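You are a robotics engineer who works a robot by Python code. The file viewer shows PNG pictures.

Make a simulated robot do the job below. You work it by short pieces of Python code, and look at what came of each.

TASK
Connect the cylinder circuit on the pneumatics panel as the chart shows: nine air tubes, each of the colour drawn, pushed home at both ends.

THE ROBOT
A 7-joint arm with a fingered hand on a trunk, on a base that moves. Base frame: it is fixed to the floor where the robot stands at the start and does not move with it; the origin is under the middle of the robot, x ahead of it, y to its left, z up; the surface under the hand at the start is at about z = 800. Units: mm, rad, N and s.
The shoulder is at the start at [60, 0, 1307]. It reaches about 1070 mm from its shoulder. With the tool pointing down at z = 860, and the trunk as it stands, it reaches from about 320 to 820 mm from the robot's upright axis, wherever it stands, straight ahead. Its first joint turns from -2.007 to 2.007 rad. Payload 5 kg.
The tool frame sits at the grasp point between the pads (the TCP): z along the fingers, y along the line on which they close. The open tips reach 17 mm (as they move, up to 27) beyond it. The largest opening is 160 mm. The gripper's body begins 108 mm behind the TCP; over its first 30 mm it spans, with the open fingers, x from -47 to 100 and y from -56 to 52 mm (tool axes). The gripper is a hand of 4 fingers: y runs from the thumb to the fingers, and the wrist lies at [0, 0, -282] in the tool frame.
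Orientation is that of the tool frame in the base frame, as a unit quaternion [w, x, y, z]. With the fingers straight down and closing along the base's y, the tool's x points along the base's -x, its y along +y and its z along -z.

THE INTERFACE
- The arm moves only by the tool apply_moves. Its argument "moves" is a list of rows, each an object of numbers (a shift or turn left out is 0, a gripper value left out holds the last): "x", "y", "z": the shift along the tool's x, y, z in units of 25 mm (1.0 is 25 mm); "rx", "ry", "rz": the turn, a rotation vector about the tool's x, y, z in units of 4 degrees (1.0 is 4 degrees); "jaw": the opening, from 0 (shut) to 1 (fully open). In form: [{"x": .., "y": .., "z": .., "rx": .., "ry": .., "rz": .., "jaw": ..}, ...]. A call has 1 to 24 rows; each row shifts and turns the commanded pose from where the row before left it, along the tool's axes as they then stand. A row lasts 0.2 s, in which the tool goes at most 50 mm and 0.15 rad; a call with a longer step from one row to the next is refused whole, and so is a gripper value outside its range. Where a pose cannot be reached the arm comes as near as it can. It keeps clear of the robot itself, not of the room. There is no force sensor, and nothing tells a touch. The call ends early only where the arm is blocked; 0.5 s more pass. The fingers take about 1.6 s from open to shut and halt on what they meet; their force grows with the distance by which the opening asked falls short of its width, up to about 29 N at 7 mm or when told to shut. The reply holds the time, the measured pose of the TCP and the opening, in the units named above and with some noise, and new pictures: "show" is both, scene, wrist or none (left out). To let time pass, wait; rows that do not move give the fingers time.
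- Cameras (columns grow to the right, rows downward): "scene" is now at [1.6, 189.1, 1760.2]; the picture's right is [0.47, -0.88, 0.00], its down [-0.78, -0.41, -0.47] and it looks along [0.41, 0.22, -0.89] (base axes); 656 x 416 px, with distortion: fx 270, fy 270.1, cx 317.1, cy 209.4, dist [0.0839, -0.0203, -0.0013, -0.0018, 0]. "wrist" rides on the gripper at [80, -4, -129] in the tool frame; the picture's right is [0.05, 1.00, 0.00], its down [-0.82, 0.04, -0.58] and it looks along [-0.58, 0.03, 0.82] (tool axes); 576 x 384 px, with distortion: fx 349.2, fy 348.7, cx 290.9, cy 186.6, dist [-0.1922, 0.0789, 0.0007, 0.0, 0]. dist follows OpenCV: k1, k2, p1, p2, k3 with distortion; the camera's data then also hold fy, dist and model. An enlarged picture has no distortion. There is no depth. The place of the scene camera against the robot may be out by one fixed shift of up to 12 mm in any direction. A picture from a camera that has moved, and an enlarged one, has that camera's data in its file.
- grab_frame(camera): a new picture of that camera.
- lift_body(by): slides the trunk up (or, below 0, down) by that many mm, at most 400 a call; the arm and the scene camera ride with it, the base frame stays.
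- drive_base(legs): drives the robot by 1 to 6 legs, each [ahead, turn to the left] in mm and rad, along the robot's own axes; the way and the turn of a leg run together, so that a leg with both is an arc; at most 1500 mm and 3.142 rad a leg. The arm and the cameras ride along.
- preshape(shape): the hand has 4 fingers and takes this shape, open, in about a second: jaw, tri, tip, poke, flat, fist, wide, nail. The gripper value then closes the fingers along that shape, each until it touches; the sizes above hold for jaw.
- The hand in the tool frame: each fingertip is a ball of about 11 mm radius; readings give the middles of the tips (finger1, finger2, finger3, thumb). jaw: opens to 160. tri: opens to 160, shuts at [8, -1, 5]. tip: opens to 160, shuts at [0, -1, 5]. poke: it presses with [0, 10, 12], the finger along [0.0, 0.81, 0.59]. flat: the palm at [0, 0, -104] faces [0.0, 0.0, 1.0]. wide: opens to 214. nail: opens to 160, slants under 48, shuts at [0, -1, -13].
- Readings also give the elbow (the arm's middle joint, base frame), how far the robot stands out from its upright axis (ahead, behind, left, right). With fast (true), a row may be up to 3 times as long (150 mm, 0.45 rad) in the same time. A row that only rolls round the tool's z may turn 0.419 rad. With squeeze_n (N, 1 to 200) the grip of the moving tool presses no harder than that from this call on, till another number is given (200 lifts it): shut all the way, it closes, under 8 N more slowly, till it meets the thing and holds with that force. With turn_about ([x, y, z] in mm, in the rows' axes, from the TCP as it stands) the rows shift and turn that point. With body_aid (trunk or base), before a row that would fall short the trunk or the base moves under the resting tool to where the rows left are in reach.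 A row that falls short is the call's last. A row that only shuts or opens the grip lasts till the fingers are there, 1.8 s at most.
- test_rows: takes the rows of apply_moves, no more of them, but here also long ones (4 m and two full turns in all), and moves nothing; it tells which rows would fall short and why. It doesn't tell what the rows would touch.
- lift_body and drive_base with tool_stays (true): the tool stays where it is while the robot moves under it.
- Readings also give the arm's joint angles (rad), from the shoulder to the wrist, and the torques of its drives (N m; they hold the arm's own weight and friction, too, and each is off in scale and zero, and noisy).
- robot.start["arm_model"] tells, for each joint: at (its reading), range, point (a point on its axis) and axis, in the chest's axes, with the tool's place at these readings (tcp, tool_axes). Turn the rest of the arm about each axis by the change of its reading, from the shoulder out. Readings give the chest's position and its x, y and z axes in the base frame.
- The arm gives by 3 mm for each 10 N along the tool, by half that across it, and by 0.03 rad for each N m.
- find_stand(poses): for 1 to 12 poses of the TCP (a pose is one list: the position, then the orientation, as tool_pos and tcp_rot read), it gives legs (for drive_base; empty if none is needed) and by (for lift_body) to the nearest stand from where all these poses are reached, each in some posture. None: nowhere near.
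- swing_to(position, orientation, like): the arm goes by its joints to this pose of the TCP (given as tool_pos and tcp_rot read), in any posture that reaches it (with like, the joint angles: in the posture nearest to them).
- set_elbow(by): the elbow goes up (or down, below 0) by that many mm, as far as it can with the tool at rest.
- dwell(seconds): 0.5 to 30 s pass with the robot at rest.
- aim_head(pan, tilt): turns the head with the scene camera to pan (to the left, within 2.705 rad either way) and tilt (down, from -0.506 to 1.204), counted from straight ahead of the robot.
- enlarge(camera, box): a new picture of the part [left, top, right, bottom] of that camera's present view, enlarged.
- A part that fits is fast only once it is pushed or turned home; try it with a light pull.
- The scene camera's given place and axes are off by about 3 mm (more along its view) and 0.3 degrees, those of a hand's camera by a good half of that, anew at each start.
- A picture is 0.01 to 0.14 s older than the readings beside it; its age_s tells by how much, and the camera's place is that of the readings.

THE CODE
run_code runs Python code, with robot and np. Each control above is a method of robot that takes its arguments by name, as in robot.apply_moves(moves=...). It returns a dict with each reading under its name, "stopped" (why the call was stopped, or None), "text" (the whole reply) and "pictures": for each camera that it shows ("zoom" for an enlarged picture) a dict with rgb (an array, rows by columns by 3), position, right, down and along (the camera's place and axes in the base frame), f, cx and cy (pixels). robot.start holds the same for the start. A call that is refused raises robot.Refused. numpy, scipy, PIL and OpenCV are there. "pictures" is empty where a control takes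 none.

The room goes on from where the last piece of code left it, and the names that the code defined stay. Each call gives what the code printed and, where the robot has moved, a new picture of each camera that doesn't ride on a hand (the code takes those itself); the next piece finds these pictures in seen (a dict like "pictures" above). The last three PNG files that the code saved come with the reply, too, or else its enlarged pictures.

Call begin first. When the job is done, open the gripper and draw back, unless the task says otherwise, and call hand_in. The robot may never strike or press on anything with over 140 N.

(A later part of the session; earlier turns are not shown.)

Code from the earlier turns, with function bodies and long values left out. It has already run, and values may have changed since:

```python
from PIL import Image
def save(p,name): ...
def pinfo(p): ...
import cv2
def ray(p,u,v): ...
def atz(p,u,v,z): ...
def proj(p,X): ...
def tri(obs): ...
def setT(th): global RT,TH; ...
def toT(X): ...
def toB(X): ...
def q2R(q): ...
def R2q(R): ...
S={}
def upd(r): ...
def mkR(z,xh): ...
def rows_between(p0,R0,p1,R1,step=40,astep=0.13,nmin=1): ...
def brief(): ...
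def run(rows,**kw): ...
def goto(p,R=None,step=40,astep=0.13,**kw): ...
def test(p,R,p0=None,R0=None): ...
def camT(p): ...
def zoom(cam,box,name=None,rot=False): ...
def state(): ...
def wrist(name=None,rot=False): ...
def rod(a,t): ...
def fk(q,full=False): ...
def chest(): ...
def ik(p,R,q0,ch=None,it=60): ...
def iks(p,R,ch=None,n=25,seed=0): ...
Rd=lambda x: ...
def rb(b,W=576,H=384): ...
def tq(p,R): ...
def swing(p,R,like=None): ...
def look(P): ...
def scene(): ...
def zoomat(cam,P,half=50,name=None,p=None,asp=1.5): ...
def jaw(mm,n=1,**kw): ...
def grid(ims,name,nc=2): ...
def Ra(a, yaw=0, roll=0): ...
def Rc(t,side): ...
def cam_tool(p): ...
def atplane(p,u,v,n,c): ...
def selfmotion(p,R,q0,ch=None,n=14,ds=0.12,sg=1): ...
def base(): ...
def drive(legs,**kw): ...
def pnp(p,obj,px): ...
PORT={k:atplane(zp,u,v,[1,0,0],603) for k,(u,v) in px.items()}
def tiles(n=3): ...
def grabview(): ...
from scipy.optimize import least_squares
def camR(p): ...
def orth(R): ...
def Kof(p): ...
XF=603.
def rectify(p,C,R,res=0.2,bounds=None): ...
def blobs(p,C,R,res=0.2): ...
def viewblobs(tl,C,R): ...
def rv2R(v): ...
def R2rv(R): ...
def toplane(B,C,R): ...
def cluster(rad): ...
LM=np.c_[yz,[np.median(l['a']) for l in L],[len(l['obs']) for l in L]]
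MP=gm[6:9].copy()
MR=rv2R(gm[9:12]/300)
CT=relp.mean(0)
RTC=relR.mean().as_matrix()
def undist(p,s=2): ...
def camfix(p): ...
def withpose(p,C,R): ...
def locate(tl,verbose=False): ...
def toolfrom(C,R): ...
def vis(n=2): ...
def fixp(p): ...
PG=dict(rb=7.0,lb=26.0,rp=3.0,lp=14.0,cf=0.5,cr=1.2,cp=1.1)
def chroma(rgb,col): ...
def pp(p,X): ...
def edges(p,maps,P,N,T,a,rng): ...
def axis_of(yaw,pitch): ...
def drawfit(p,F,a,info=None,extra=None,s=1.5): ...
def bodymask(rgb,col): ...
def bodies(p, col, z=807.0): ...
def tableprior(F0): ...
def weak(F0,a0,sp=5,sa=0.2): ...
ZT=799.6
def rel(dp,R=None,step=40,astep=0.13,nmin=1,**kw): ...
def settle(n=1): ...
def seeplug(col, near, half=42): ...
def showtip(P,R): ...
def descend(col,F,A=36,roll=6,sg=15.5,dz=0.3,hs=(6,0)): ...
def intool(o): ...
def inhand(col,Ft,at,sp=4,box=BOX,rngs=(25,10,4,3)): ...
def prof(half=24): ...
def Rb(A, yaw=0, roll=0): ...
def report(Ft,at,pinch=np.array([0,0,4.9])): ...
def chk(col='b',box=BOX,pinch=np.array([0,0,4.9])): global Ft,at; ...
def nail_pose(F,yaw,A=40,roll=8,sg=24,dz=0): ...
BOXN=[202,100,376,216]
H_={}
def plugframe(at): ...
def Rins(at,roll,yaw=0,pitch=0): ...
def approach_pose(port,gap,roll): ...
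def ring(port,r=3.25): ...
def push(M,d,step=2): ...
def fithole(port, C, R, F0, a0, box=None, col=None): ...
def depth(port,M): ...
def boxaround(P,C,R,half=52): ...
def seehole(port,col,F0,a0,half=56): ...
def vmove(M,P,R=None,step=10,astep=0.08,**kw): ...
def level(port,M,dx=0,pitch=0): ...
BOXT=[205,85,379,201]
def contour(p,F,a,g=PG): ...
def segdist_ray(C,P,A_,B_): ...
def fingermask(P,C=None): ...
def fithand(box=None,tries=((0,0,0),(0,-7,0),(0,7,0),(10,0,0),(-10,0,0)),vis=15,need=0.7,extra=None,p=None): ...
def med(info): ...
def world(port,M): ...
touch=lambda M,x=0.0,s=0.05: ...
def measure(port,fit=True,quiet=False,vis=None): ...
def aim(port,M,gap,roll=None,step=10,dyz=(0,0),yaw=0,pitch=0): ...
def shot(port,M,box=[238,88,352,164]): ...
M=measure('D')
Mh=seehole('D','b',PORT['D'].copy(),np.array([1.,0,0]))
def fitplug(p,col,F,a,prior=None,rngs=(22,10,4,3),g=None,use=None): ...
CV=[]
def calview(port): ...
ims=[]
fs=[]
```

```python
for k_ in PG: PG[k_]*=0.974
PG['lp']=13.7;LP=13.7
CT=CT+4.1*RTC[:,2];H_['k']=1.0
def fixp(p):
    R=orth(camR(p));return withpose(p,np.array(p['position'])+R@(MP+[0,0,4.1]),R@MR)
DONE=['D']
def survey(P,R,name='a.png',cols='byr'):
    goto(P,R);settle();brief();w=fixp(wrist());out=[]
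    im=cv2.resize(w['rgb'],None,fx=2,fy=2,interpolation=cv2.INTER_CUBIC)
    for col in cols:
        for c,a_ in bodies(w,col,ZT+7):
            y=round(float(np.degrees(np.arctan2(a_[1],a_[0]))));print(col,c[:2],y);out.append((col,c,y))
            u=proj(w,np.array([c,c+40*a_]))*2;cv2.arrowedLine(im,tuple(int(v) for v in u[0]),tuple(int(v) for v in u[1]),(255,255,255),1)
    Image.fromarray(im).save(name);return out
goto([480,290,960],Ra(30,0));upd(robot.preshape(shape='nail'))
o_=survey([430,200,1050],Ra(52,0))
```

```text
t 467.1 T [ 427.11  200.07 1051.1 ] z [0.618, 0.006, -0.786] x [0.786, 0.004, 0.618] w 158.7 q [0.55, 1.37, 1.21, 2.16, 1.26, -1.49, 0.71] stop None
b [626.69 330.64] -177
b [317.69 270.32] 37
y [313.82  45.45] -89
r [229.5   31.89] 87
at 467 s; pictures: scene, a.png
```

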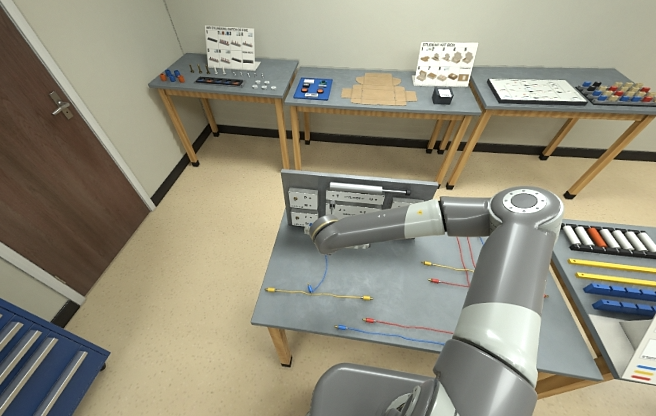

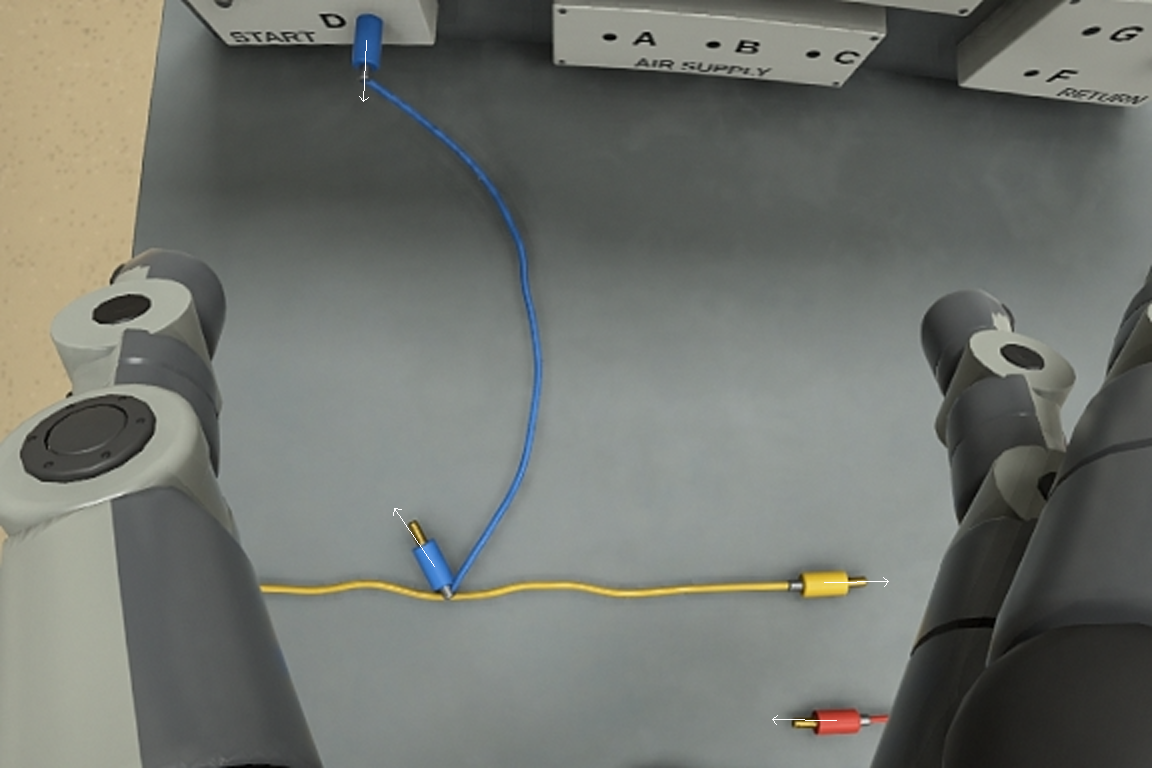

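```python
NP=np.array([0,0,-13.])
def seeplug(col,near,half=50):
    w=wrist();p=fixp(zoomat('wrist',near,half,p=w));bs=bodies(p,col,ZT+7)
    if not bs: return None
    c,a0=min(bs,key=lambda b:np.linalg.norm(b[0]-near))
    if 'yaw' in S and a0@axis_of(np.radians(S['yaw']),0)<0: a0=-a0
    best=None
    for ds in (13,10,16):
        F0=c+ds*a0
        F,a,info=fitplug(p,col,F0,a0,lambda F,a:[(F[2]-ZT-7)/0.3,a[2]/0.01,(F[0]-F0[0])/5,(F[1]-F0[1])/5],rngs=(18,7,3))
        if best is None or info['n']>best[2]['n']: best=(F,a,info)
        if info['n']>68: break
    F,a,info=best
    tp,tR=toolfrom(np.array(p['position']),camR(p))
    return dict(F=F,a=a,info=info,p=p,tp=tp,tR=tR,yaw=float(np.degrees(np.arctan2(a[1],a[0]))))
def descend(col,F,A,roll,sg,dz,hs=(7,0)):
    for h in hs:
        o=seeplug(col,F-6*axis_of(np.radians(S['yaw']),0),half=56)
        if o is None or o['info']['n']<35: raise RuntimeError('plug not seen %s'%(o and o['info']['n']))
        F=o['F'];S['yaw']=o['yaw'];Pg,Rg=nail_pose(F,o['yaw'],A,roll,sg,dz)
        dp=Pg+[0,0,h]-o['tp'];print('  plug',F,round(o['yaw'],1),o['info']['n'],'move',dp)
        rel(dp,Rg@o['tR'].T@S['R'],step=8);settle()
    o=seeplug(col,F-6*axis_of(np.radians(S['yaw']),0),half=56);Pg,Rg=nail_pose(o['F'],o['yaw'],A,roll,sg,dz);e=Pg-o['tp'];print('  left over',e,o['info']['n'])
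    if np.linalg.norm(e[:2])>1.8 and o['info']['n']>50:
        rel([0,0,2.5]);rel([e[0],e[1],0]);rel([0,0,-2.5]);o=seeplug(col,F-6*axis_of(np.radians(S['yaw']),0),half=56);Pg,Rg=nail_pose(o['F'],o['yaw'],A,roll,sg,dz);print('  left over',Pg-o['tp'])
    return o
def hover(c,yaw,A,roll,sg,h=30,high=90):
    F=np.array([c[0],c[1],ZT+7])+13*axis_of(np.radians(yaw),0);Pg,Rg=nail_pose(F,yaw,A,roll,sg)
    goto(Pg+[0,0,high],Rg);goto(Pg+[0,0,h],Rg,step=20);settle();S['yaw']=yaw;return F
def pick(col,c,yaw,A=38,roll=8,sg=23,sq=4,lift=24,dz=-0.5,op=24):
    jaw(op,1,squeeze_n=200)
    F=hover(c,yaw,A,roll,sg);o=descend(col,F,A,roll,sg,dz);Ft,at=intool(o)
    H_.update(F=Ft,a=at,col=col,box=BOXN if A<60 else [202,112,376,228],P=NP,k=1.0);ims=[drawfit(o['p'],o['F'],o['a'],o['info'],s=1)]
    r=jaw(0,1,squeeze_n=sq);rel([0,0,lift],step=8)
    H_['F']=Ft-1.5*at+np.array([-1,0,1.]);fithand();ims.append(cv2.resize(H_['img'],(576,384)))
    print('  held',report(H_['F'],H_['a'],NP),H_['n'],'w',S['r']['width']);return ims
def place(Pxy,R=None,via=None):
    z=S['p'][2]
    for v in (via or []): goto([v[0],v[1],z],R,step=15)
    goto([Pxy[0],Pxy[1],z],R,step=15)
ims=pick('b',[317.7,270.3],37,A=88,roll=1,sg=9,sq=4,lift=10)
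place([400,285],Ra(88,5,1),via=[[360,285]]);rel([0,0,-8],step=4);jaw(24,1,squeeze_n=200);rel([0,0,60],step=20)
grid(ims,'b.png');o_=survey([420,260,930],Ra(52,0))
```

```text
plug [330.96 275.01 807.52] 29.0 79 move [  4.12  -2.89 -21.26]
  plug [330.62 275.3  807.75] 29.0 77 move [-0.97 -1.48 -7.54]
  left over [0.47 0.3  0.62] 68
  held {'A': 87.8, 'yaw': 2.8, 'sg': 8.4, 'off': 3.3, 'y': -0.3} (38, 46) w 7.6
t 487.1 T [417.98 261.95 929.2 ] z [0.615, -0.002, -0.789] x [0.789, 0.001, 0.615] w 23.5 q [0.29, 1.51, 1.0, 1.96, 1.1, -1.46, 0.88] stop None
b [389.15 285.24] 176
at 487 s; pictures: scene, b.png, a.png
```

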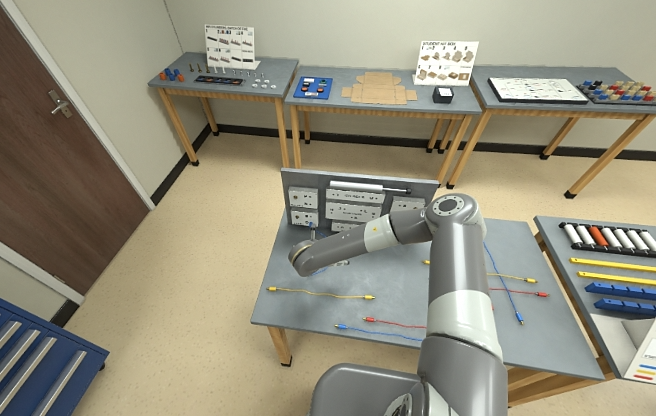

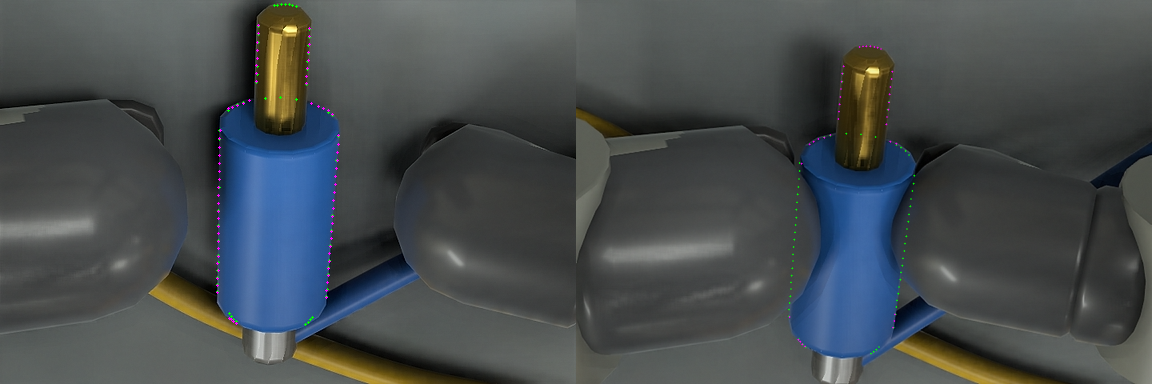

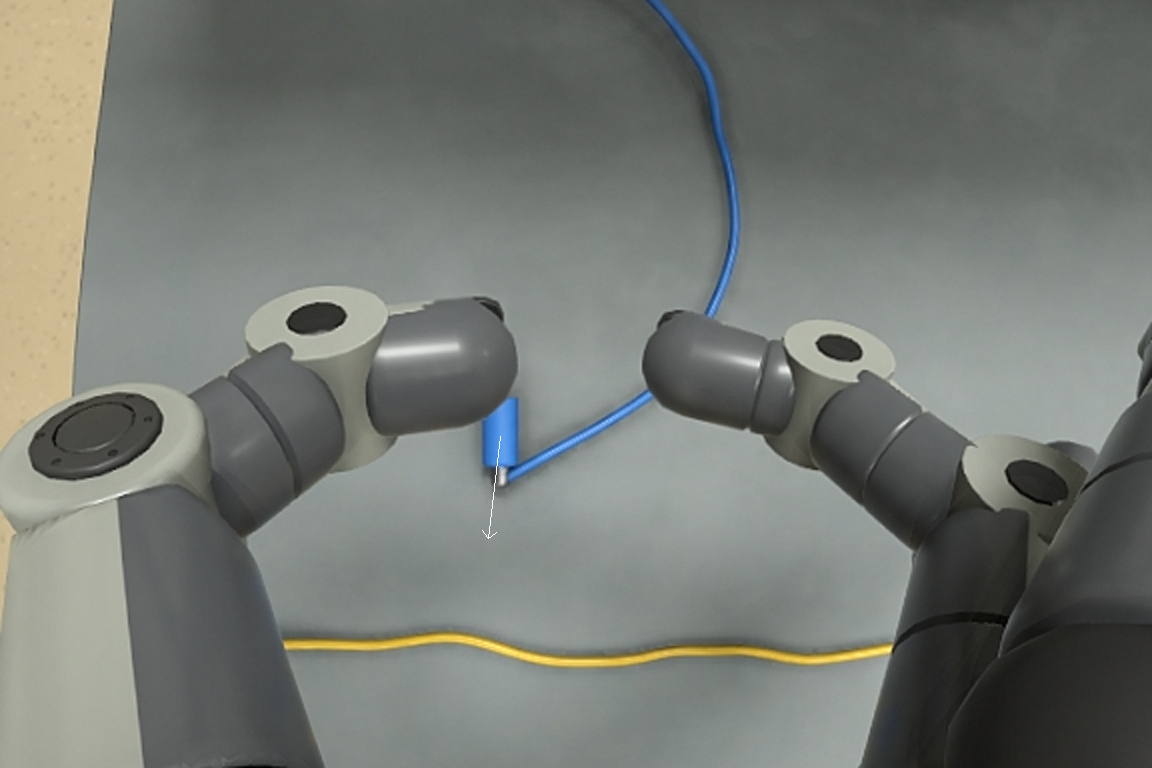

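```python
pick('b',[389,285],0,A=88,roll=1,sg=9,sq=4,lift=8)
place([385,305],Ra(88,65,1));rel([0,0,-6],step=4);jaw(24,1,squeeze_n=200);rel([0,0,30],step=20)
S['yaw']=65;o=seeplug('b',np.array([383,301,806.6]),half=60);print(o['F'],o['yaw'],o['info']['n']);wrist('a.png')
```

```text
plug [404.12 285.79 807.56] 2.4 82 move [  2.96   0.63 -23.61]
  plug [402.66 285.16 807.51] 2.3 77 move [ 0.14 -0.19 -7.48]
  left over [ 0.4  -0.66  0.34] 77
  held {'A': 88.1, 'yaw': -0.4, 'sg': 8.1, 'off': 7.9, 'y': -0.9} (37, 44) w 7.2
[384.03 311.01 807.34] 50.37173379021712 77
at 499 s; pictures: scene, a.png
```

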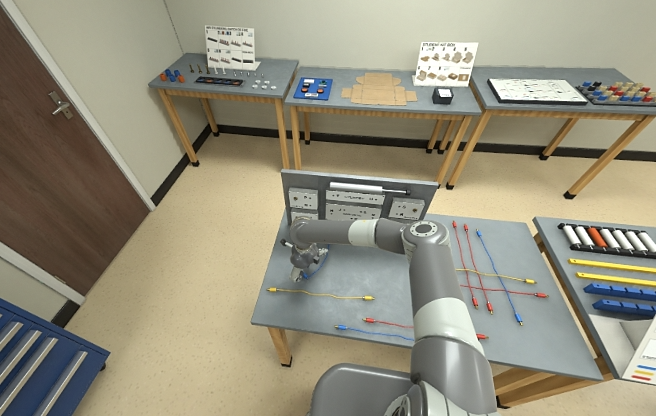

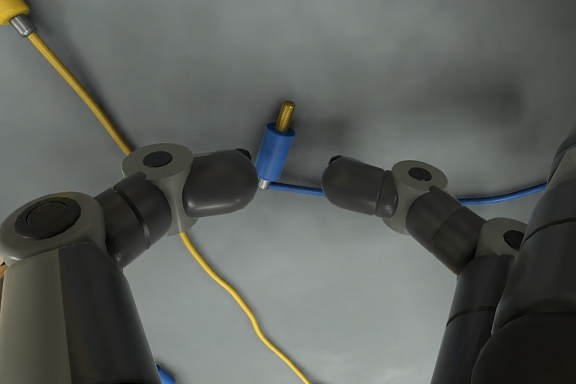

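```python
def measure(port,fit=True,quiet=False,vis=15):
    tl=[zoom('wrist',[0,0,300,200]),zoom('wrist',[276,0,576,200]),zoom('wrist',[150,0,426,184])]
    C,R,n,rm,sd=locate(tl);tp,tR=toolfrom(C,R)
    if fit: fithand(vis=vis)
    H_['tip']=H_['F']+LP*H_['a']
    F=tp+tR@H_['F'];a=tR@H_['a'];tip=tp+tR@H_['tip'];e=tip-PORT[port]
    M=dict(tp=tp,tR=tR,F=F,a=a,tip=tip,e=e,n=n,sd=sd,C=C,R=R)
    if not quiet: print(f"  t{S['r']['time']} tip-port",e,'yaw/pitch',np.round(np.degrees([np.arctan2(a[1],a[0]),np.arcsin(a[2])]),1),'marks',n,round(sd,2),'| hand',list(report(H_['F'],H_['a'],H_['P']).values()),H_.get('n'),'w',S['r']['width'],'tq4',S['r']['joint torques'][3])
    return M
def approach_pose(port,gap,roll,yaw=0):
    R1=Rins(H_['a'],roll,yaw);return PORT[port]+[-gap,0,0]-R1@(H_['F']+LP*H_['a']),R1
def lineup(port,roll,yaw=-3,tol=0.55,gaps=(14,5)):
    M=measure(port)
    for g in gaps:
        if -M['e'][0]>g+3: aim(port,M,g,roll=roll,yaw=yaw);M=measure(port)
    for k in range(6):
        ang=np.degrees([np.arctan2(M['a'][1],M['a'][0])-np.radians(yaw),np.arcsin(M['a'][2])])
        if np.linalg.norm(M['e'][1:])<tol and -4<M['e'][0] and np.abs(ang).max()<2.5: break
        aim(port,M,2.5,roll=roll if np.abs(ang).max()>1.2 else None,yaw=yaw);M=measure(port)
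    print('  f1',M['tp']+M['tR']@np.array(S['r']['fingertips'][0]));return M
ims=pick('b',[384-13*0.64,311-13*0.77],50,A=38,roll=8,sg=22,sq=4)
rel([0,0,35],step=12);P1,R1=approach_pose('A',70,5,-3);goto(P1,R1,step=20,astep=0.08);brief()
M=lineup('A',5);ims+=[cv2.resize(H_['img'],(576,384)),wrist()['rgb']];grid(ims,'a.png')
```

```text
plug [383.56 310.82 807.58] 50.6 88 move [  0.98   2.13 -19.32]
  plug [384.51 311.73 807.63] 50.6 87 move [ 1.15 -0.03 -6.97]
  left over [ 0.13 -0.42 -1.84] 87
  held {'A': 39.2, 'yaw': -0.6, 'sg': 22.2, 'off': 7.1, 'y': -0.4} (52, 53) w 5.6
t 512.3 T [507.59 186.64 861.9 ] z [0.772, -0.104, -0.627] x [0.633, 0.026, 0.774] w 6.0 q [0.48, 1.94, 1.06, 1.7, 0.62, -1.55, 0.67] stop None
  t512.3 tip-port [-71.99   1.3    4.48] yaw/pitch [-2.9  3.5] marks 15 0.46 | hand [42.7, -0.5, 21.9, 8.2, -0.3] (52, 54) w 6.0 tq4 4.16
  t513.8 tip-port [-14.04   0.94   0.7 ] yaw/pitch [-3.1  0.2] marks 16 0.23 | hand [42.9, -0.4, 21.6, 7.6, -0.4] (53, 54) w 6.0 tq4 2.58
  t514.7 tip-port [-5.46 -0.93 -0.76] yaw/pitch [-2.7 -0.1] marks 16 0.16 | hand [42.9, -0.4, 21.6, 7.5, -0.3] (53, 54) w 6.0 tq4 2.02
  t515.1 tip-port [-2.31  0.71 -0.33] yaw/pitch [-2.7 -0.5] marks 15 0.23 | hand [42.5, -0.5, 21.7, 7.5, -0.3] (53, 54) w 5.5 tq4 1.95
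  t515.8 tip-port [-2.16  1.21 -0.83] yaw/pitch [-1.1 -0.3] marks 16 0.16 | hand [42.9, -2.0, 22.1, 8.2, 0.0] (53, 54) w 4.6 tq4 1.9
  t516.5 tip-port [-2.91 -0.47 -0.22] yaw/pitch [-2.6  0.4] marks 16 0.17 | hand [43.1, -2.4, 22.2, 8.3, 0.4] (54, 56) w 3.9 tq4 2.06
  f1 [577.93  71.23 897.89]
at 516 s; pictures: scene, a.png
```

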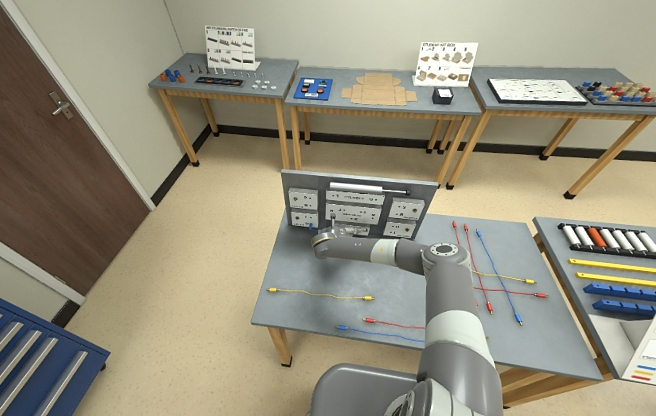

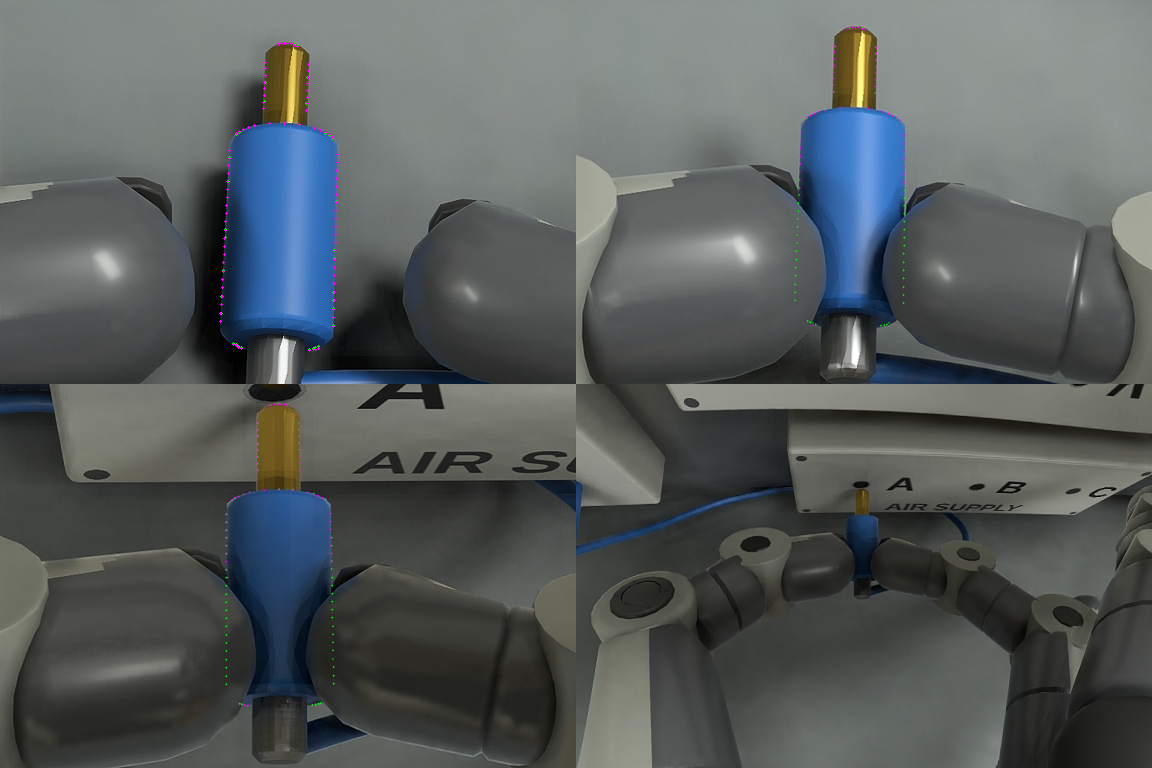

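```python
def fithole(port,C,R,F0,a0,box=None,col=None,held=False,sa=0.08,sl=0.15,dxs=(0,-2.5,2.5,-5,5),p=None):
    p=zoom('wrist',H_['box'] if box is None else box) if p is None else p;q=withpose(p,C,R);Pp=PORT[port];best=None
    tp,tR=toolfrom(C,R)
    for dx in dxs:
        F1=Pp+a0*(F0[0]+dx-XF)/a0[0];v=XF-F1[0]-3
        def prior(F,a):
            X=F+a*(XF-F[0])/a[0];return np.r_[(X-Pp)[1:]/sl,(a-a0)/sa,(F[0]-F1[0])/3]
        use=lambda P,T,F,a:((P-F)@a<max(v,1))&fingermask((P-tp)@tR)
        F,a,info=fitplug(q,col or H_['col'],F1,a0,prior,rngs=(18,8,4,3),use=use)
        info['m']=int(((np.abs(info['r'])<1.5)&(info['T']==2)).sum())
        if best is None or (info['m'],info['n'])>(best[2]['m'],best[2]['n']): best=(F,a,info)
        if info['m']>=9: break
    return best+(q,)
def inhole(port,M,held=True,sa=0.03,sl=0.15,box=None,adv=None):
    tl=[zoom('wrist',[0,0,300,200]),zoom('wrist',[276,0,576,200]),zoom('wrist',[150,0,426,184])]
    C,R,n,rm,sd=locate(tl);tp,tR=toolfrom(C,R)
    F0=M['F']+((tp-M['tp']) if held else 0)
    F,a,info,q=fithole(port,C,R,F0,M['a'],box if box is not None else boxaround(F0-7*M['a'],C,R,56),sa=sa,sl=sl)
    d=(F[0]-XF)/a[0]+LP;X=F+a*(XF-F[0])/a[0]-PORT[port]
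    M2=dict(tp=tp,tR=tR,F=F,a=a,C=C,R=R,n=n,d=d,img=drawfit(q,F,a,info,ring(port)[::2],s=1),info=info,raw=q['rgb'])
    print(f"  t{S['r']['time']} depth {d:.1f}",'hand moved',tp-M['tp'],'off',X[1:],'yaw/pitch',np.round(np.degrees([np.arctan2(a[1],a[0]),np.arcsin(a[2])]),1),'marks',n,'|',list(report(tR.T@(F-tp),tR.T@a,H_['P']).values()),info['n'],info['m'],'w',S['r']['width'],'tq4',S['r']['joint torques'][3])
    return M2
ims=[];e=M['e']
push(M,[5,-e[1],-e[2]]);M=inhole('A',M);ims.append(M['img'])
for k in range(3):
    push(M,[2.5,0,0]);M=inhole('A',M);ims.append(M['img'])
    if M['d']>6.3: break
print(S['r']['fingertips'][0],M['tp']+M['tR']@np.array(S['r']['fingertips'][0]));grid(ims,'a.png')
```

```text
t517.2 depth 2.2 hand moved [5.   0.93 0.8 ] off [0.04 0.05] yaw/pitch [-3.5  0.7] marks 16 | [43.3, -1.5, 22.3, 8.9, 0.4] 38 13 w 3.7 tq4 2.04
  t518.4 depth 3.0 hand moved [ 3.1  -0.91  0.21] off [0.07 0.01] yaw/pitch [-1.8  2.2] marks 16 | [45.1, -3.0, 19.7, 10.0, 0.4] 29 13 w 3.7 tq4 1.6
  t519.1 depth 5.8 hand moved [4.62 1.3  0.26] off [ 0.44 -0.03] yaw/pitch [-4.   3.9] marks 0 | [46.5, -0.6, 17.6, 10.9, 0.4] 21 13 w 3.7 tq4 1.17
  t519.9 depth 3.2 hand moved [-0.19 -1.45 -0.53] off [0.07 0.01] yaw/pitch [-1.5  4.8] marks 16 | [47.8, -3.0, 14.9, 10.8, 0.4] 26 13 w 3.7 tq4 0.93
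[29.6, 116.9, -7.8] [590.55  71.18 898.86]
at 520 s; pictures: scene, a.png
```

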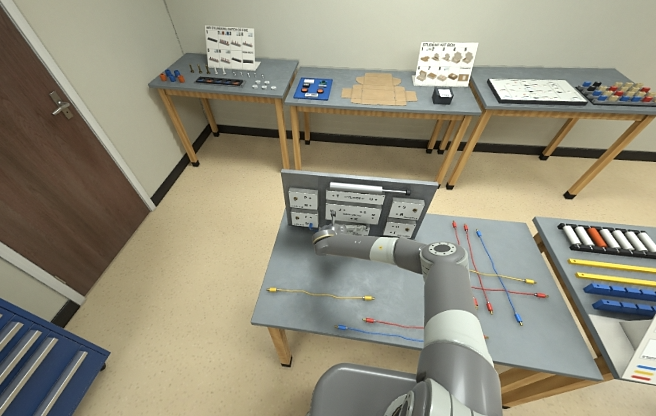

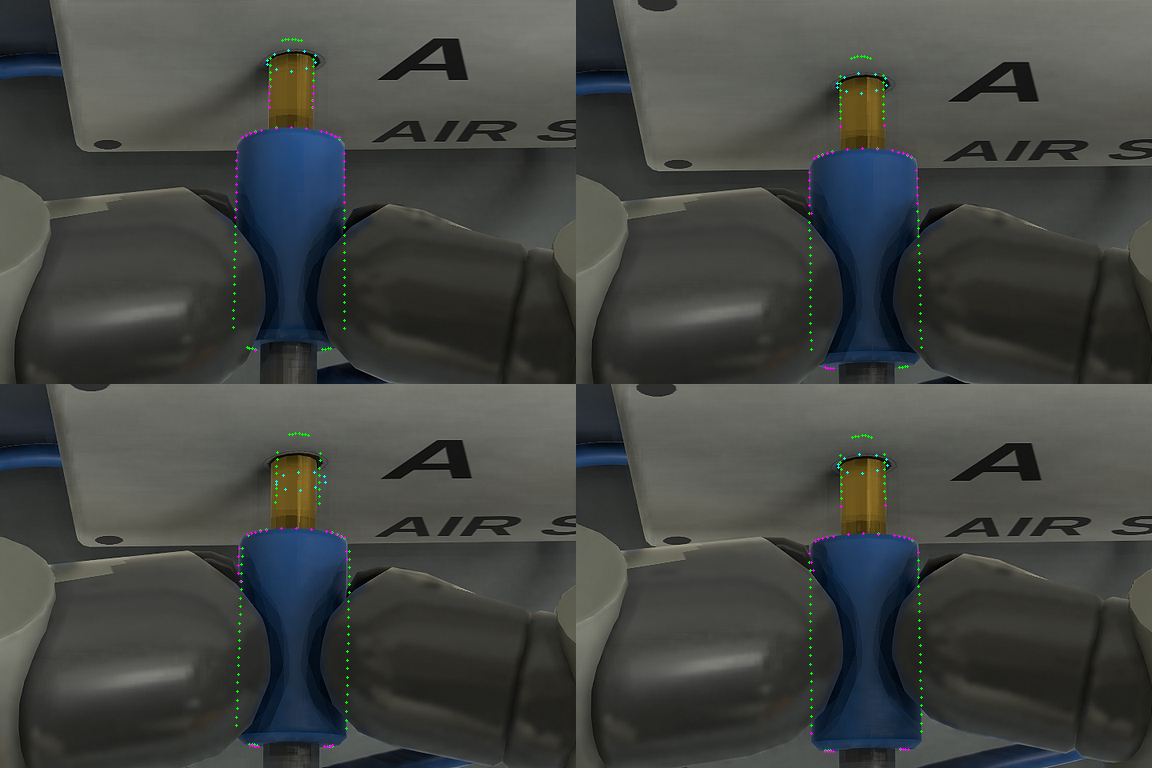

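```python
ims=[]
run([dict(jaw=0)]+[dict(x=0)]*2,squeeze_n=11);M=inhole('A',M);ims.append(M['img'])
push(M,[2.5,0,1.0]);M=inhole('A',M);ims.append(M['img'])
if M['d']>4: push(M,[2.5,0,0]);M=inhole('A',M);ims.append(M['img'])
print(S['r']['fingertips'][0],M['tp']+M['tR']@np.array(S['r']['fingertips'][0]));grid(ims,'a.png')
```

```text
t521.1 depth 3.1 hand moved [ 0.12 -0.42  0.42] off [0.04 0.04] yaw/pitch [-1.9  3.8] marks 13 | [46.6, -2.9, 14.9, 10.6, -0.1] 29 13 w 3.4 tq4 1.44
  t521.8 depth 3.3 hand moved [0.07 0.49 0.61] off [0.14 0.03] yaw/pitch [-3.7  2.8] marks 13 | [45.5, -1.6, 15.2, 10.7, -0.4] 28 13 w 2.9 tq4 0.19
[30.3, 102.3, 0.7] [597.68  84.72 893.86]
at 522 s; pictures: scene, a.png
```

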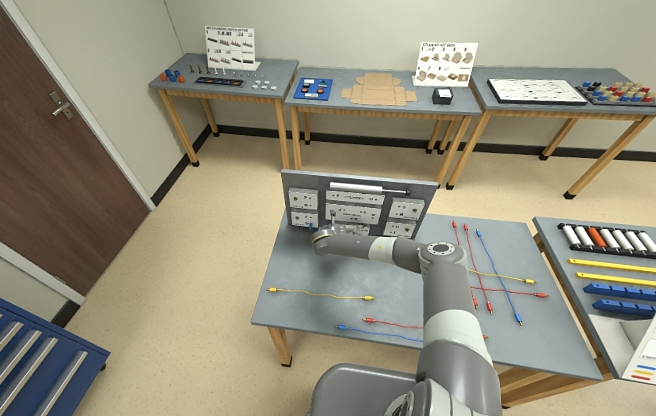

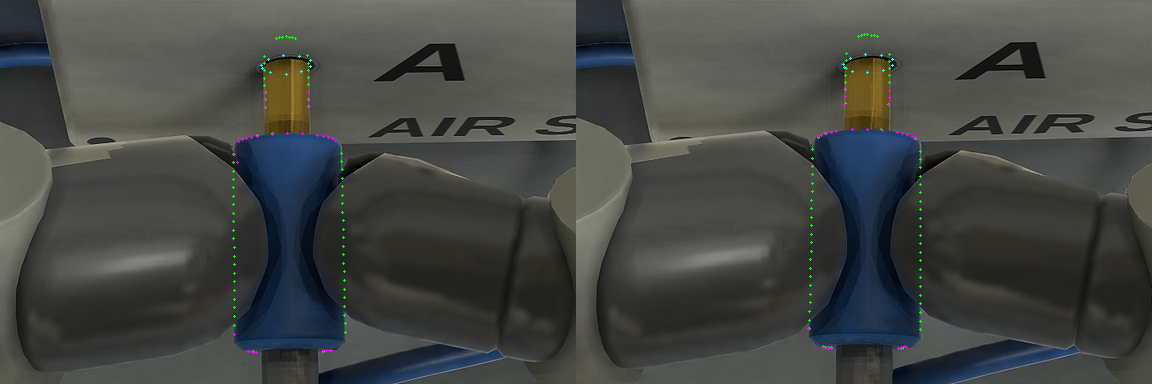

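```python
ims=[]
push(M,[-1.5,0,-2]);jaw(20,2,squeeze_n=200);M=inhole('A',M,held=False,sa=0.2,sl=0.4);ims.append(M['img']);ims.append(wrist()['rgb']);grid(ims,'a.png')
```

```text
t524.1 depth 5.8 hand moved [ 4.03 -1.23 -1.61] off [-0.73  0.25] yaw/pitch [-3.1  4.4] marks 0 | [47.1, -1.5, 13.6, 9.3, -0.3] 71 13 w 20.3 tq4 1.97
at 524 s; pictures: scene, a.png
```

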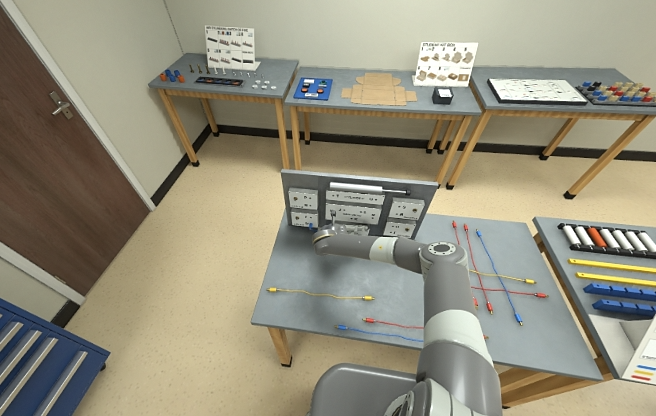

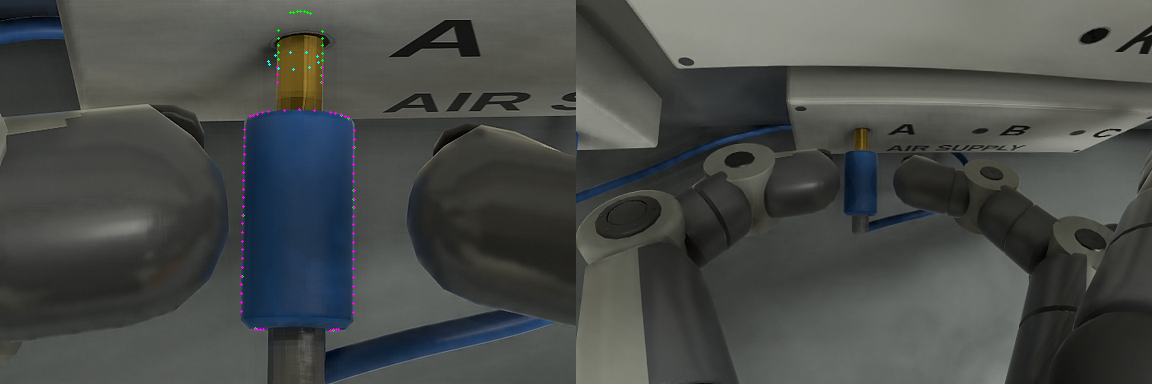

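```python
CORR=[np.zeros(3)]
def locate(tl,verbose=False):
    C0,R0=camfix(tl[0]);best=None
    for c0 in (CORR[0],np.zeros(3),np.array([-3,0,0.]),np.array([3,0,0.])):
        Ci=C0+c0;B=viewblobs(tl,Ci,R0);C,R=Ci,R0
        if len(B)<4: continue
        yz=toplane(B,C,R);D=LM[None,:,:2]-yz[:,None,:];okA=np.abs(np.log(B[:,2][:,None]/LM[None,:,2]))<0.33
        cand=D[(np.abs(D[...,0])<5)&(np.abs(D[...,1])<14)&okA]
        if len(cand)<3: continue
        sc=[(((np.linalg.norm(D-c,axis=2)<1.4)&okA).any(1).sum()-0.01*np.linalg.norm(c)) for c in cand];sh=cand[int(np.argmax(sc))]
        x=np.r_[c0,0,0,0];good=True
        for rad in(1.8,1.2,0.7,0.4):
            yz=toplane(B,C,R)+sh;sh=0;d=np.linalg.norm(LM[None,:,:2]-yz[:,None,:],axis=2)+99*(~okA);j=d.argmin(1);ok=d.min(1)<rad
            if ok.sum()<3: good=False;break
            P=np.c_[np.full(ok.sum(),XF),LM[j[ok],:2]];ob=B[ok,3:5]
            def res(x):
                c=(P-(C0+x[:3]))@(rv2R(x[3:]/300)@R0);return np.r_[((c[:,:2]/c[:,2:]-ob)/0.00025).ravel(),x[:3]/2.0,x[3:]/0.9]
            so=least_squares(res,x,loss='soft_l1');x=so.x;C,R=C0+x[:3],rv2R(x[3:]/300)@R0
        if not good: continue
        cov=np.linalg.inv(so.jac.T@so.jac);out=(C,R,int(ok.sum()),float(np.median(np.abs(so.fun[:-6]))),float(np.sqrt(np.diag(cov)[:3].sum())))
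        if best is None or out[2]>best[2]: best=out
        if out[2]>=7: break
    if best is None: return C0+CORR[0],R0,0,9,9
    if best[2]>=6: CORR[0]=0.7*(best[0]-C0)
    return best
TP=np.array([0,0,4.9])
def totip(port,M,A=22,roll=3,yaw=-3,sg=20):
    push(M,[-12,0,24],step=10);rel([-32,0,4],step=20);upd(robot.preshape(shape='tip'));jaw(26,1,squeeze_n=200)
    H_.update(P=TP,box=BOXT);Rt=Ra(A,yaw,roll);Pc=M['F']-sg*M['a']
    goto(Pc+[-10,0,26]-Rt@TP,Rt,step=12);settle()
    M2=inhole(port,dict(M,tp=S['p']),held=False,sa=0.3,sl=0.4);M2['Rt']=Rt;return M2
def regrip(port,M,sg=20,sq=14):
    Rt=M['Rt'];ims=[M['img']]
    for k in range(4):
        Pc=M['F']-sg*M['a'];e=Pc-Rt@TP-M['tp']
        if k>0 and np.linalg.norm(e[1:])<0.9 and abs(e[0])<1.5: break
        vmove(M,M['tp']+e,Rt,step=8);settle();M=inhole(port,M,held=False,sa=0.3,sl=0.4)
    ims.append(M['img'])
    jaw(0,1,squeeze_n=6);run([dict(jaw=0)]+[dict(x=0)],squeeze_n=sq);M=inhole(port,M,held=False,sa=0.1,sl=0.3);ims.append(M['img']);return M,ims
M['F']=PORT['A']+[-10.4,0,-0.5]
M=totip('A',M);M,ims=regrip('A',M);grid(ims,'a.png')
```

```text
t531.3 depth 3.2 hand moved [-2.8  -0.1   2.24] off [0.13 0.92] yaw/pitch [-3.   7.1] marks 13 | [29.2, 0.3, 29.2, 28.6, -4.0] 71 13 w 26.2 tq4 2.36
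  t532.9 depth 3.1 hand moved [ 13.11   2.49 -26.82] off [0.18 1.1 ] yaw/pitch [-2.7  7.2] marks 13 | [29.4, -0.0, 19.5, 0.4, 0.8] 71 13 w 26.2 tq4 2.45
  t534.0 depth 3.1 hand moved [-0.74 -1.46 -0.44] off [0.14 1.07] yaw/pitch [-2.5  7.3] marks 13 | [29.1, 0.1, 20.2, 0.1, -0.5] 71 13 w 26.2 tq4 2.08
  t536.4 depth 3.8 hand moved [ 0.16 -0.02  0.11] off [-0.02  0.37] yaw/pitch [1.4 8.8] marks 11 | [30.9, -3.7, 20.7, 1.8, 1.6] 34 13 w 8.4 tq4 2.22
at 536 s; pictures: scene, a.png
```

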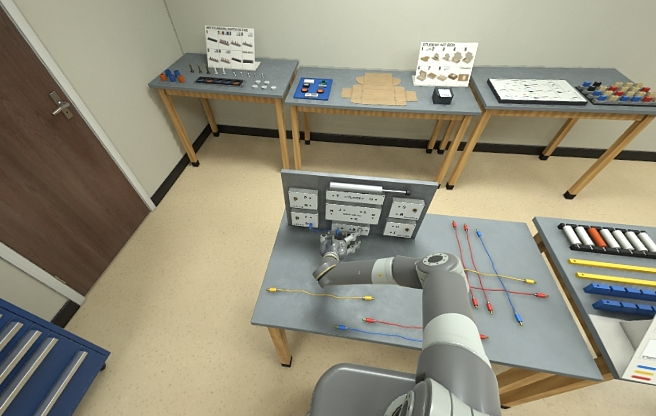

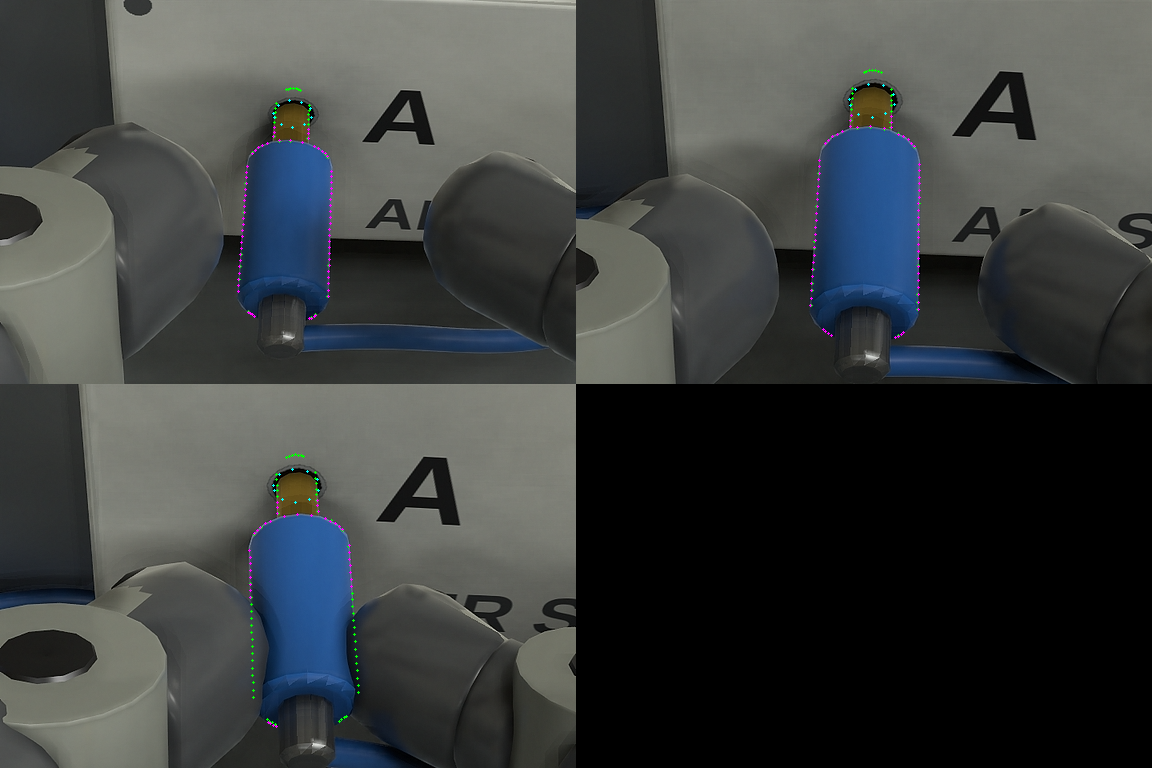

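```python
def straighten(port,M,pitch=None,fwd=0.8):
    a=M['a'] if pitch is None else axis_of(np.arctan2(M['a'][1],M['a'][0]),np.radians(pitch))
    ax=np.cross(a,[1,0,0]);dR=rv2R(ax/max(np.linalg.norm(ax),1e-9)*np.arcsin(min(1,np.linalg.norm(ax))));c=PORT[port]+[1.5,0,0]
    vmove(M,c+dR@(M['tp']-c)+[fwd,0,0],dR@M['tR'],step=2.5,astep=0.04)
    M=dict(M);M['F']=c+dR@(M['F']-c);M['a']=dR@a;M['tp']=c+dR@(M['tp']-c);return inhole(port,M,sa=0.02,sl=0.2)
def drivehome(port,M,maxn=10):
    ims=[M['img']];x0=M['tp'][0];y0=M['tp'][1:].copy();cmd=0;tq0=np.array(S['r']['joint torques'])
    for k in range(maxn):
        push(M,[3,0,0],step=3);cmd+=3;M=inhole(port,M,sa=0.02,sl=0.15);lag=cmd-(M['tp'][0]-x0)
        if M['d']>13.0: break
        if lag>10.5 or report(M['tR'].T@(M['F']-M['tp']),M['tR'].T@M['a'],TP)['sg']<13: print('  STALLED lag',lag);break
    ims.append(M['img']);M['lag']=lag;return M,ims
M=straighten('A',M,pitch=7.2);M,ims=drivehome('A',M);grid(ims,'a.png');print(M['lag'])
```

```text
t537.6 depth 4.0 hand moved [0.33 1.09 0.09] off [0.18 0.17] yaw/pitch [-1.6  0.1] marks 14 | [29.1, -2.1, 20.6, 1.5, 1.7] 32 13 w 8.4 tq4 1.61
  t538.2 depth 5.3 hand moved [ 1.22 -0.22  0.55] off [0.11 0.1 ] yaw/pitch [-1.3 -0.2] marks 13 | [29.0, -2.4, 20.6, 2.0, 1.8] 30 13 w 8.5 tq4 0.3
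  t538.9 depth 7.9 hand moved [ 2.96 -0.18 -0.71] off [0.14 0.09] yaw/pitch [-0.9 -0. ] marks 10 | [29.2, -2.8, 20.2, 1.4, 1.8] 28 13 w 9.0 tq4 0.46
  t539.3 depth 8.3 hand moved [ 0.74  0.29 -0.15] off [0.13 0.07] yaw/pitch [-1.1  0.4] marks 10 | [29.8, -2.5, 19.8, 1.4, 2.1] 27 13 w 9.5 tq4 -1.15
  t539.7 depth 9.1 hand moved [ 1.19  0.1  -0.17] off [0.16 0.08] yaw/pitch [-0.8  0.7] marks 9 | [30.1, -2.8, 19.4, 1.4, 2.3] 26 13 w 9.6 tq4 -2.15
  t540.4 depth 10.8 hand moved [ 2.2   0.02 -0.36] off [0.09 0.08] yaw/pitch [-0.3  1.3] marks 8 | [30.8, -3.2, 19.0, 1.3, 2.6] 26 13 w 10.4 tq4 -2.93
  t541.0 depth 14.5 hand moved [ 3.84 -0.25  0.15] off [0.01 0.06] yaw/pitch [0.4 1.9] marks 10 | [31.6, -3.9, 18.8, 1.5, 2.7] 26 13 w 10.9 tq4 -3.27
5.854599816643486
at 541 s; pictures: scene, a.png
```

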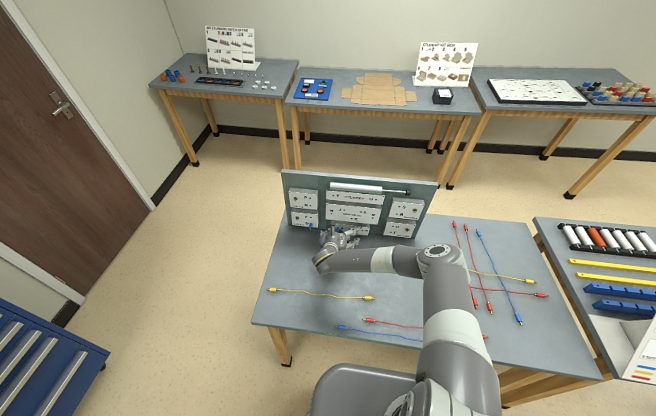

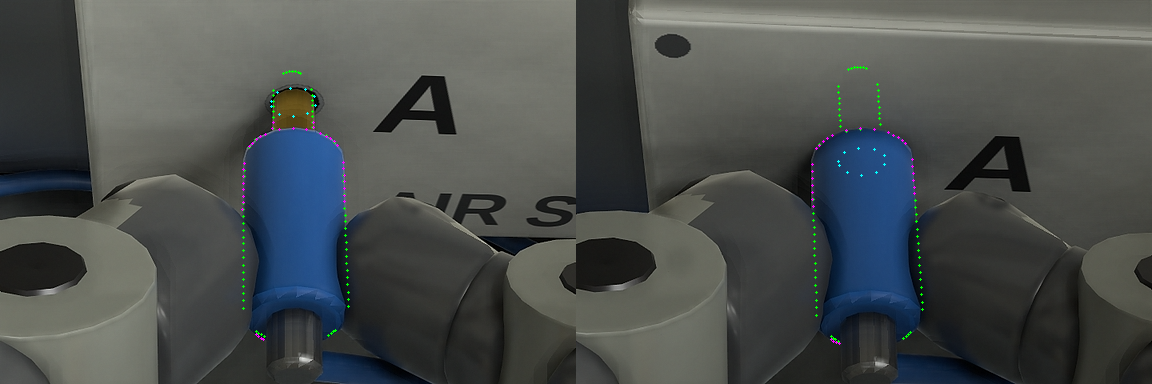

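```python
def finish(port,M):
    push(M,[1.5,0,0]);M1=inhole(port,M,sa=0.02);lag=M['lag']+1.5-(M1['tp'][0]-M['tp'][0])
    push(M1,[-lag-2.0,0,0],step=3);M2=inhole(port,M1,sa=0.02)
    push(M2,[2,0,0]);jaw(21,1,squeeze_n=200);push(M2,[-14,0,22],step=8);settle()
    M3=inhole(port,dict(M2,F=PORT[port].copy(),a=np.array([1.,0,0])),held=False,sa=0.05)
    ok=M3['d']>13 and M2['d']>12.8
    if ok and port not in DONE: DONE.append(port)
    print(port,'HOME' if ok else 'NOT HOME',DONE);return M3
M=finish('A',M);Image.fromarray(M['img']).save('b.png')
rel([-50,0,30]);upd(robot.preshape(shape='nail'))
o_=survey([430,20,1120],Ra(52,0))
```

```text
t541.3 depth 14.6 hand moved [ 0.22  0.11 -0.07] off [0.04 0.04] yaw/pitch [0.9 1.9] marks 9 | [31.5, -4.4, 18.7, 1.5, 2.9] 24 13 w 10.9 tq4 -3.99
  t542.3 depth 14.6 hand moved [-1.1  -0.53  0.09] off [0.05 0.06] yaw/pitch [1.3 2.2] marks 10 | [31.6, -4.8, 19.7, 1.7, 2.5] 27 13 w 10.7 tq4 1.02
  t545.3 depth 14.3 hand moved [-11.3   -0.08  22.82] off [-0.06  0.21] yaw/pitch [0.5 2.4] marks 12 | [31.6, -4.0, 29.8, 24.8, 0.9] 65 13 w 21.1 tq4 1.76
A HOME ['D', 'A']
t 550.5 T [ 428.65   19.7  1119.9 ] z [0.614, 0.0, -0.789] x [0.789, -0.005, 0.614] w 159.7 q [1.1, 1.28, 1.36, 2.32, 1.28, -1.25, 0.27] stop None
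b [619.52 355.53] -167
b [617.53 208.49] 179
b [189.95 134.31] 94
y [ 506.81 -208.48] 86
y [314.37  40.93] -84
r [ 729.39 -405.49] 169
r [ 734.24 -357.55] 116
r [ 428.66 -228.23] 88
r [229.77  33.13] 91
at 551 s; pictures: scene, b.png, a.png
```

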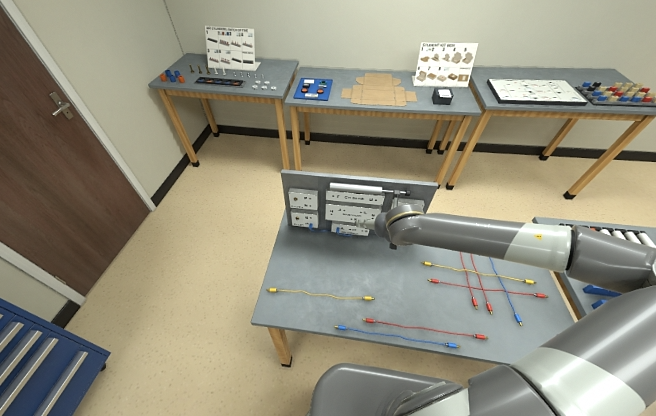

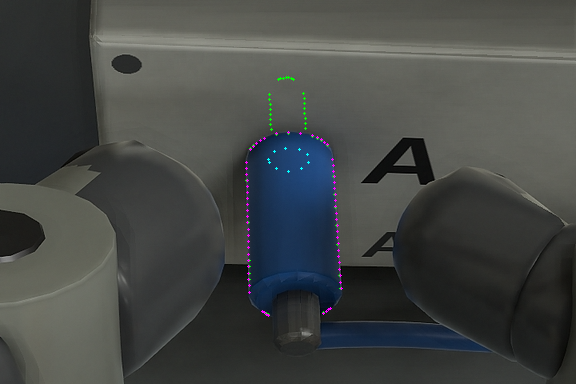

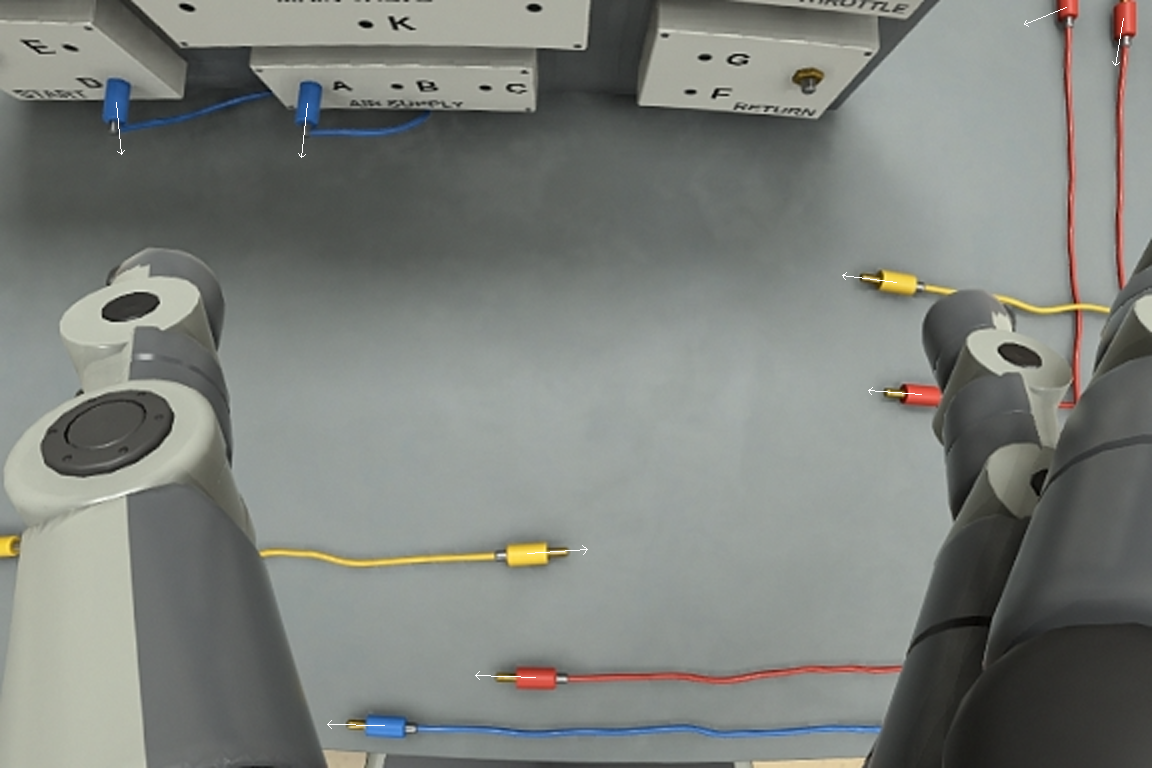

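```python
jaw(22,1,squeeze_n=200)
Pg,Rg=nail_pose(np.array([192,-258,806.6]),-90,38,-3,22)
goto([330,-100,1050],Ra(52,-30));brief()
print(test(Pg+[0,0,90],Rg)['text'])
F=hover([192,-245],-90,38,-3,22);brief();print(toT(S['r']['elbow']));wrist('a.png')
```

```text
t 555.0 T [ 328.76 -102.1  1051.  ] z [0.533, -0.31, -0.787] x [0.682, -0.393, 0.617] w 22.6 q [1.21, 1.3, 1.14, 2.5, 1.19, -1.6, 0.95] stop None
every row is in reach
fingertips at the last pose, as now bent (base frame): [[219.0, -139.0, 921.0], [284.0, -56.0, 901.0], [195.0, -110.0, 874.0], [316.0, -23.0, 905.0]]
t 558.6 T [ 190.59 -246.17  836.2 ] z [0.022, -0.787, -0.617] x [-0.036, -0.617, 0.786] w 22.6 q [0.96, 1.69, 0.62, 2.04, 1.49, -2.15, 2.24] stop None
[ 113.98 -291.75 1288.8 ]
at 559 s; pictures: scene, a.png
```

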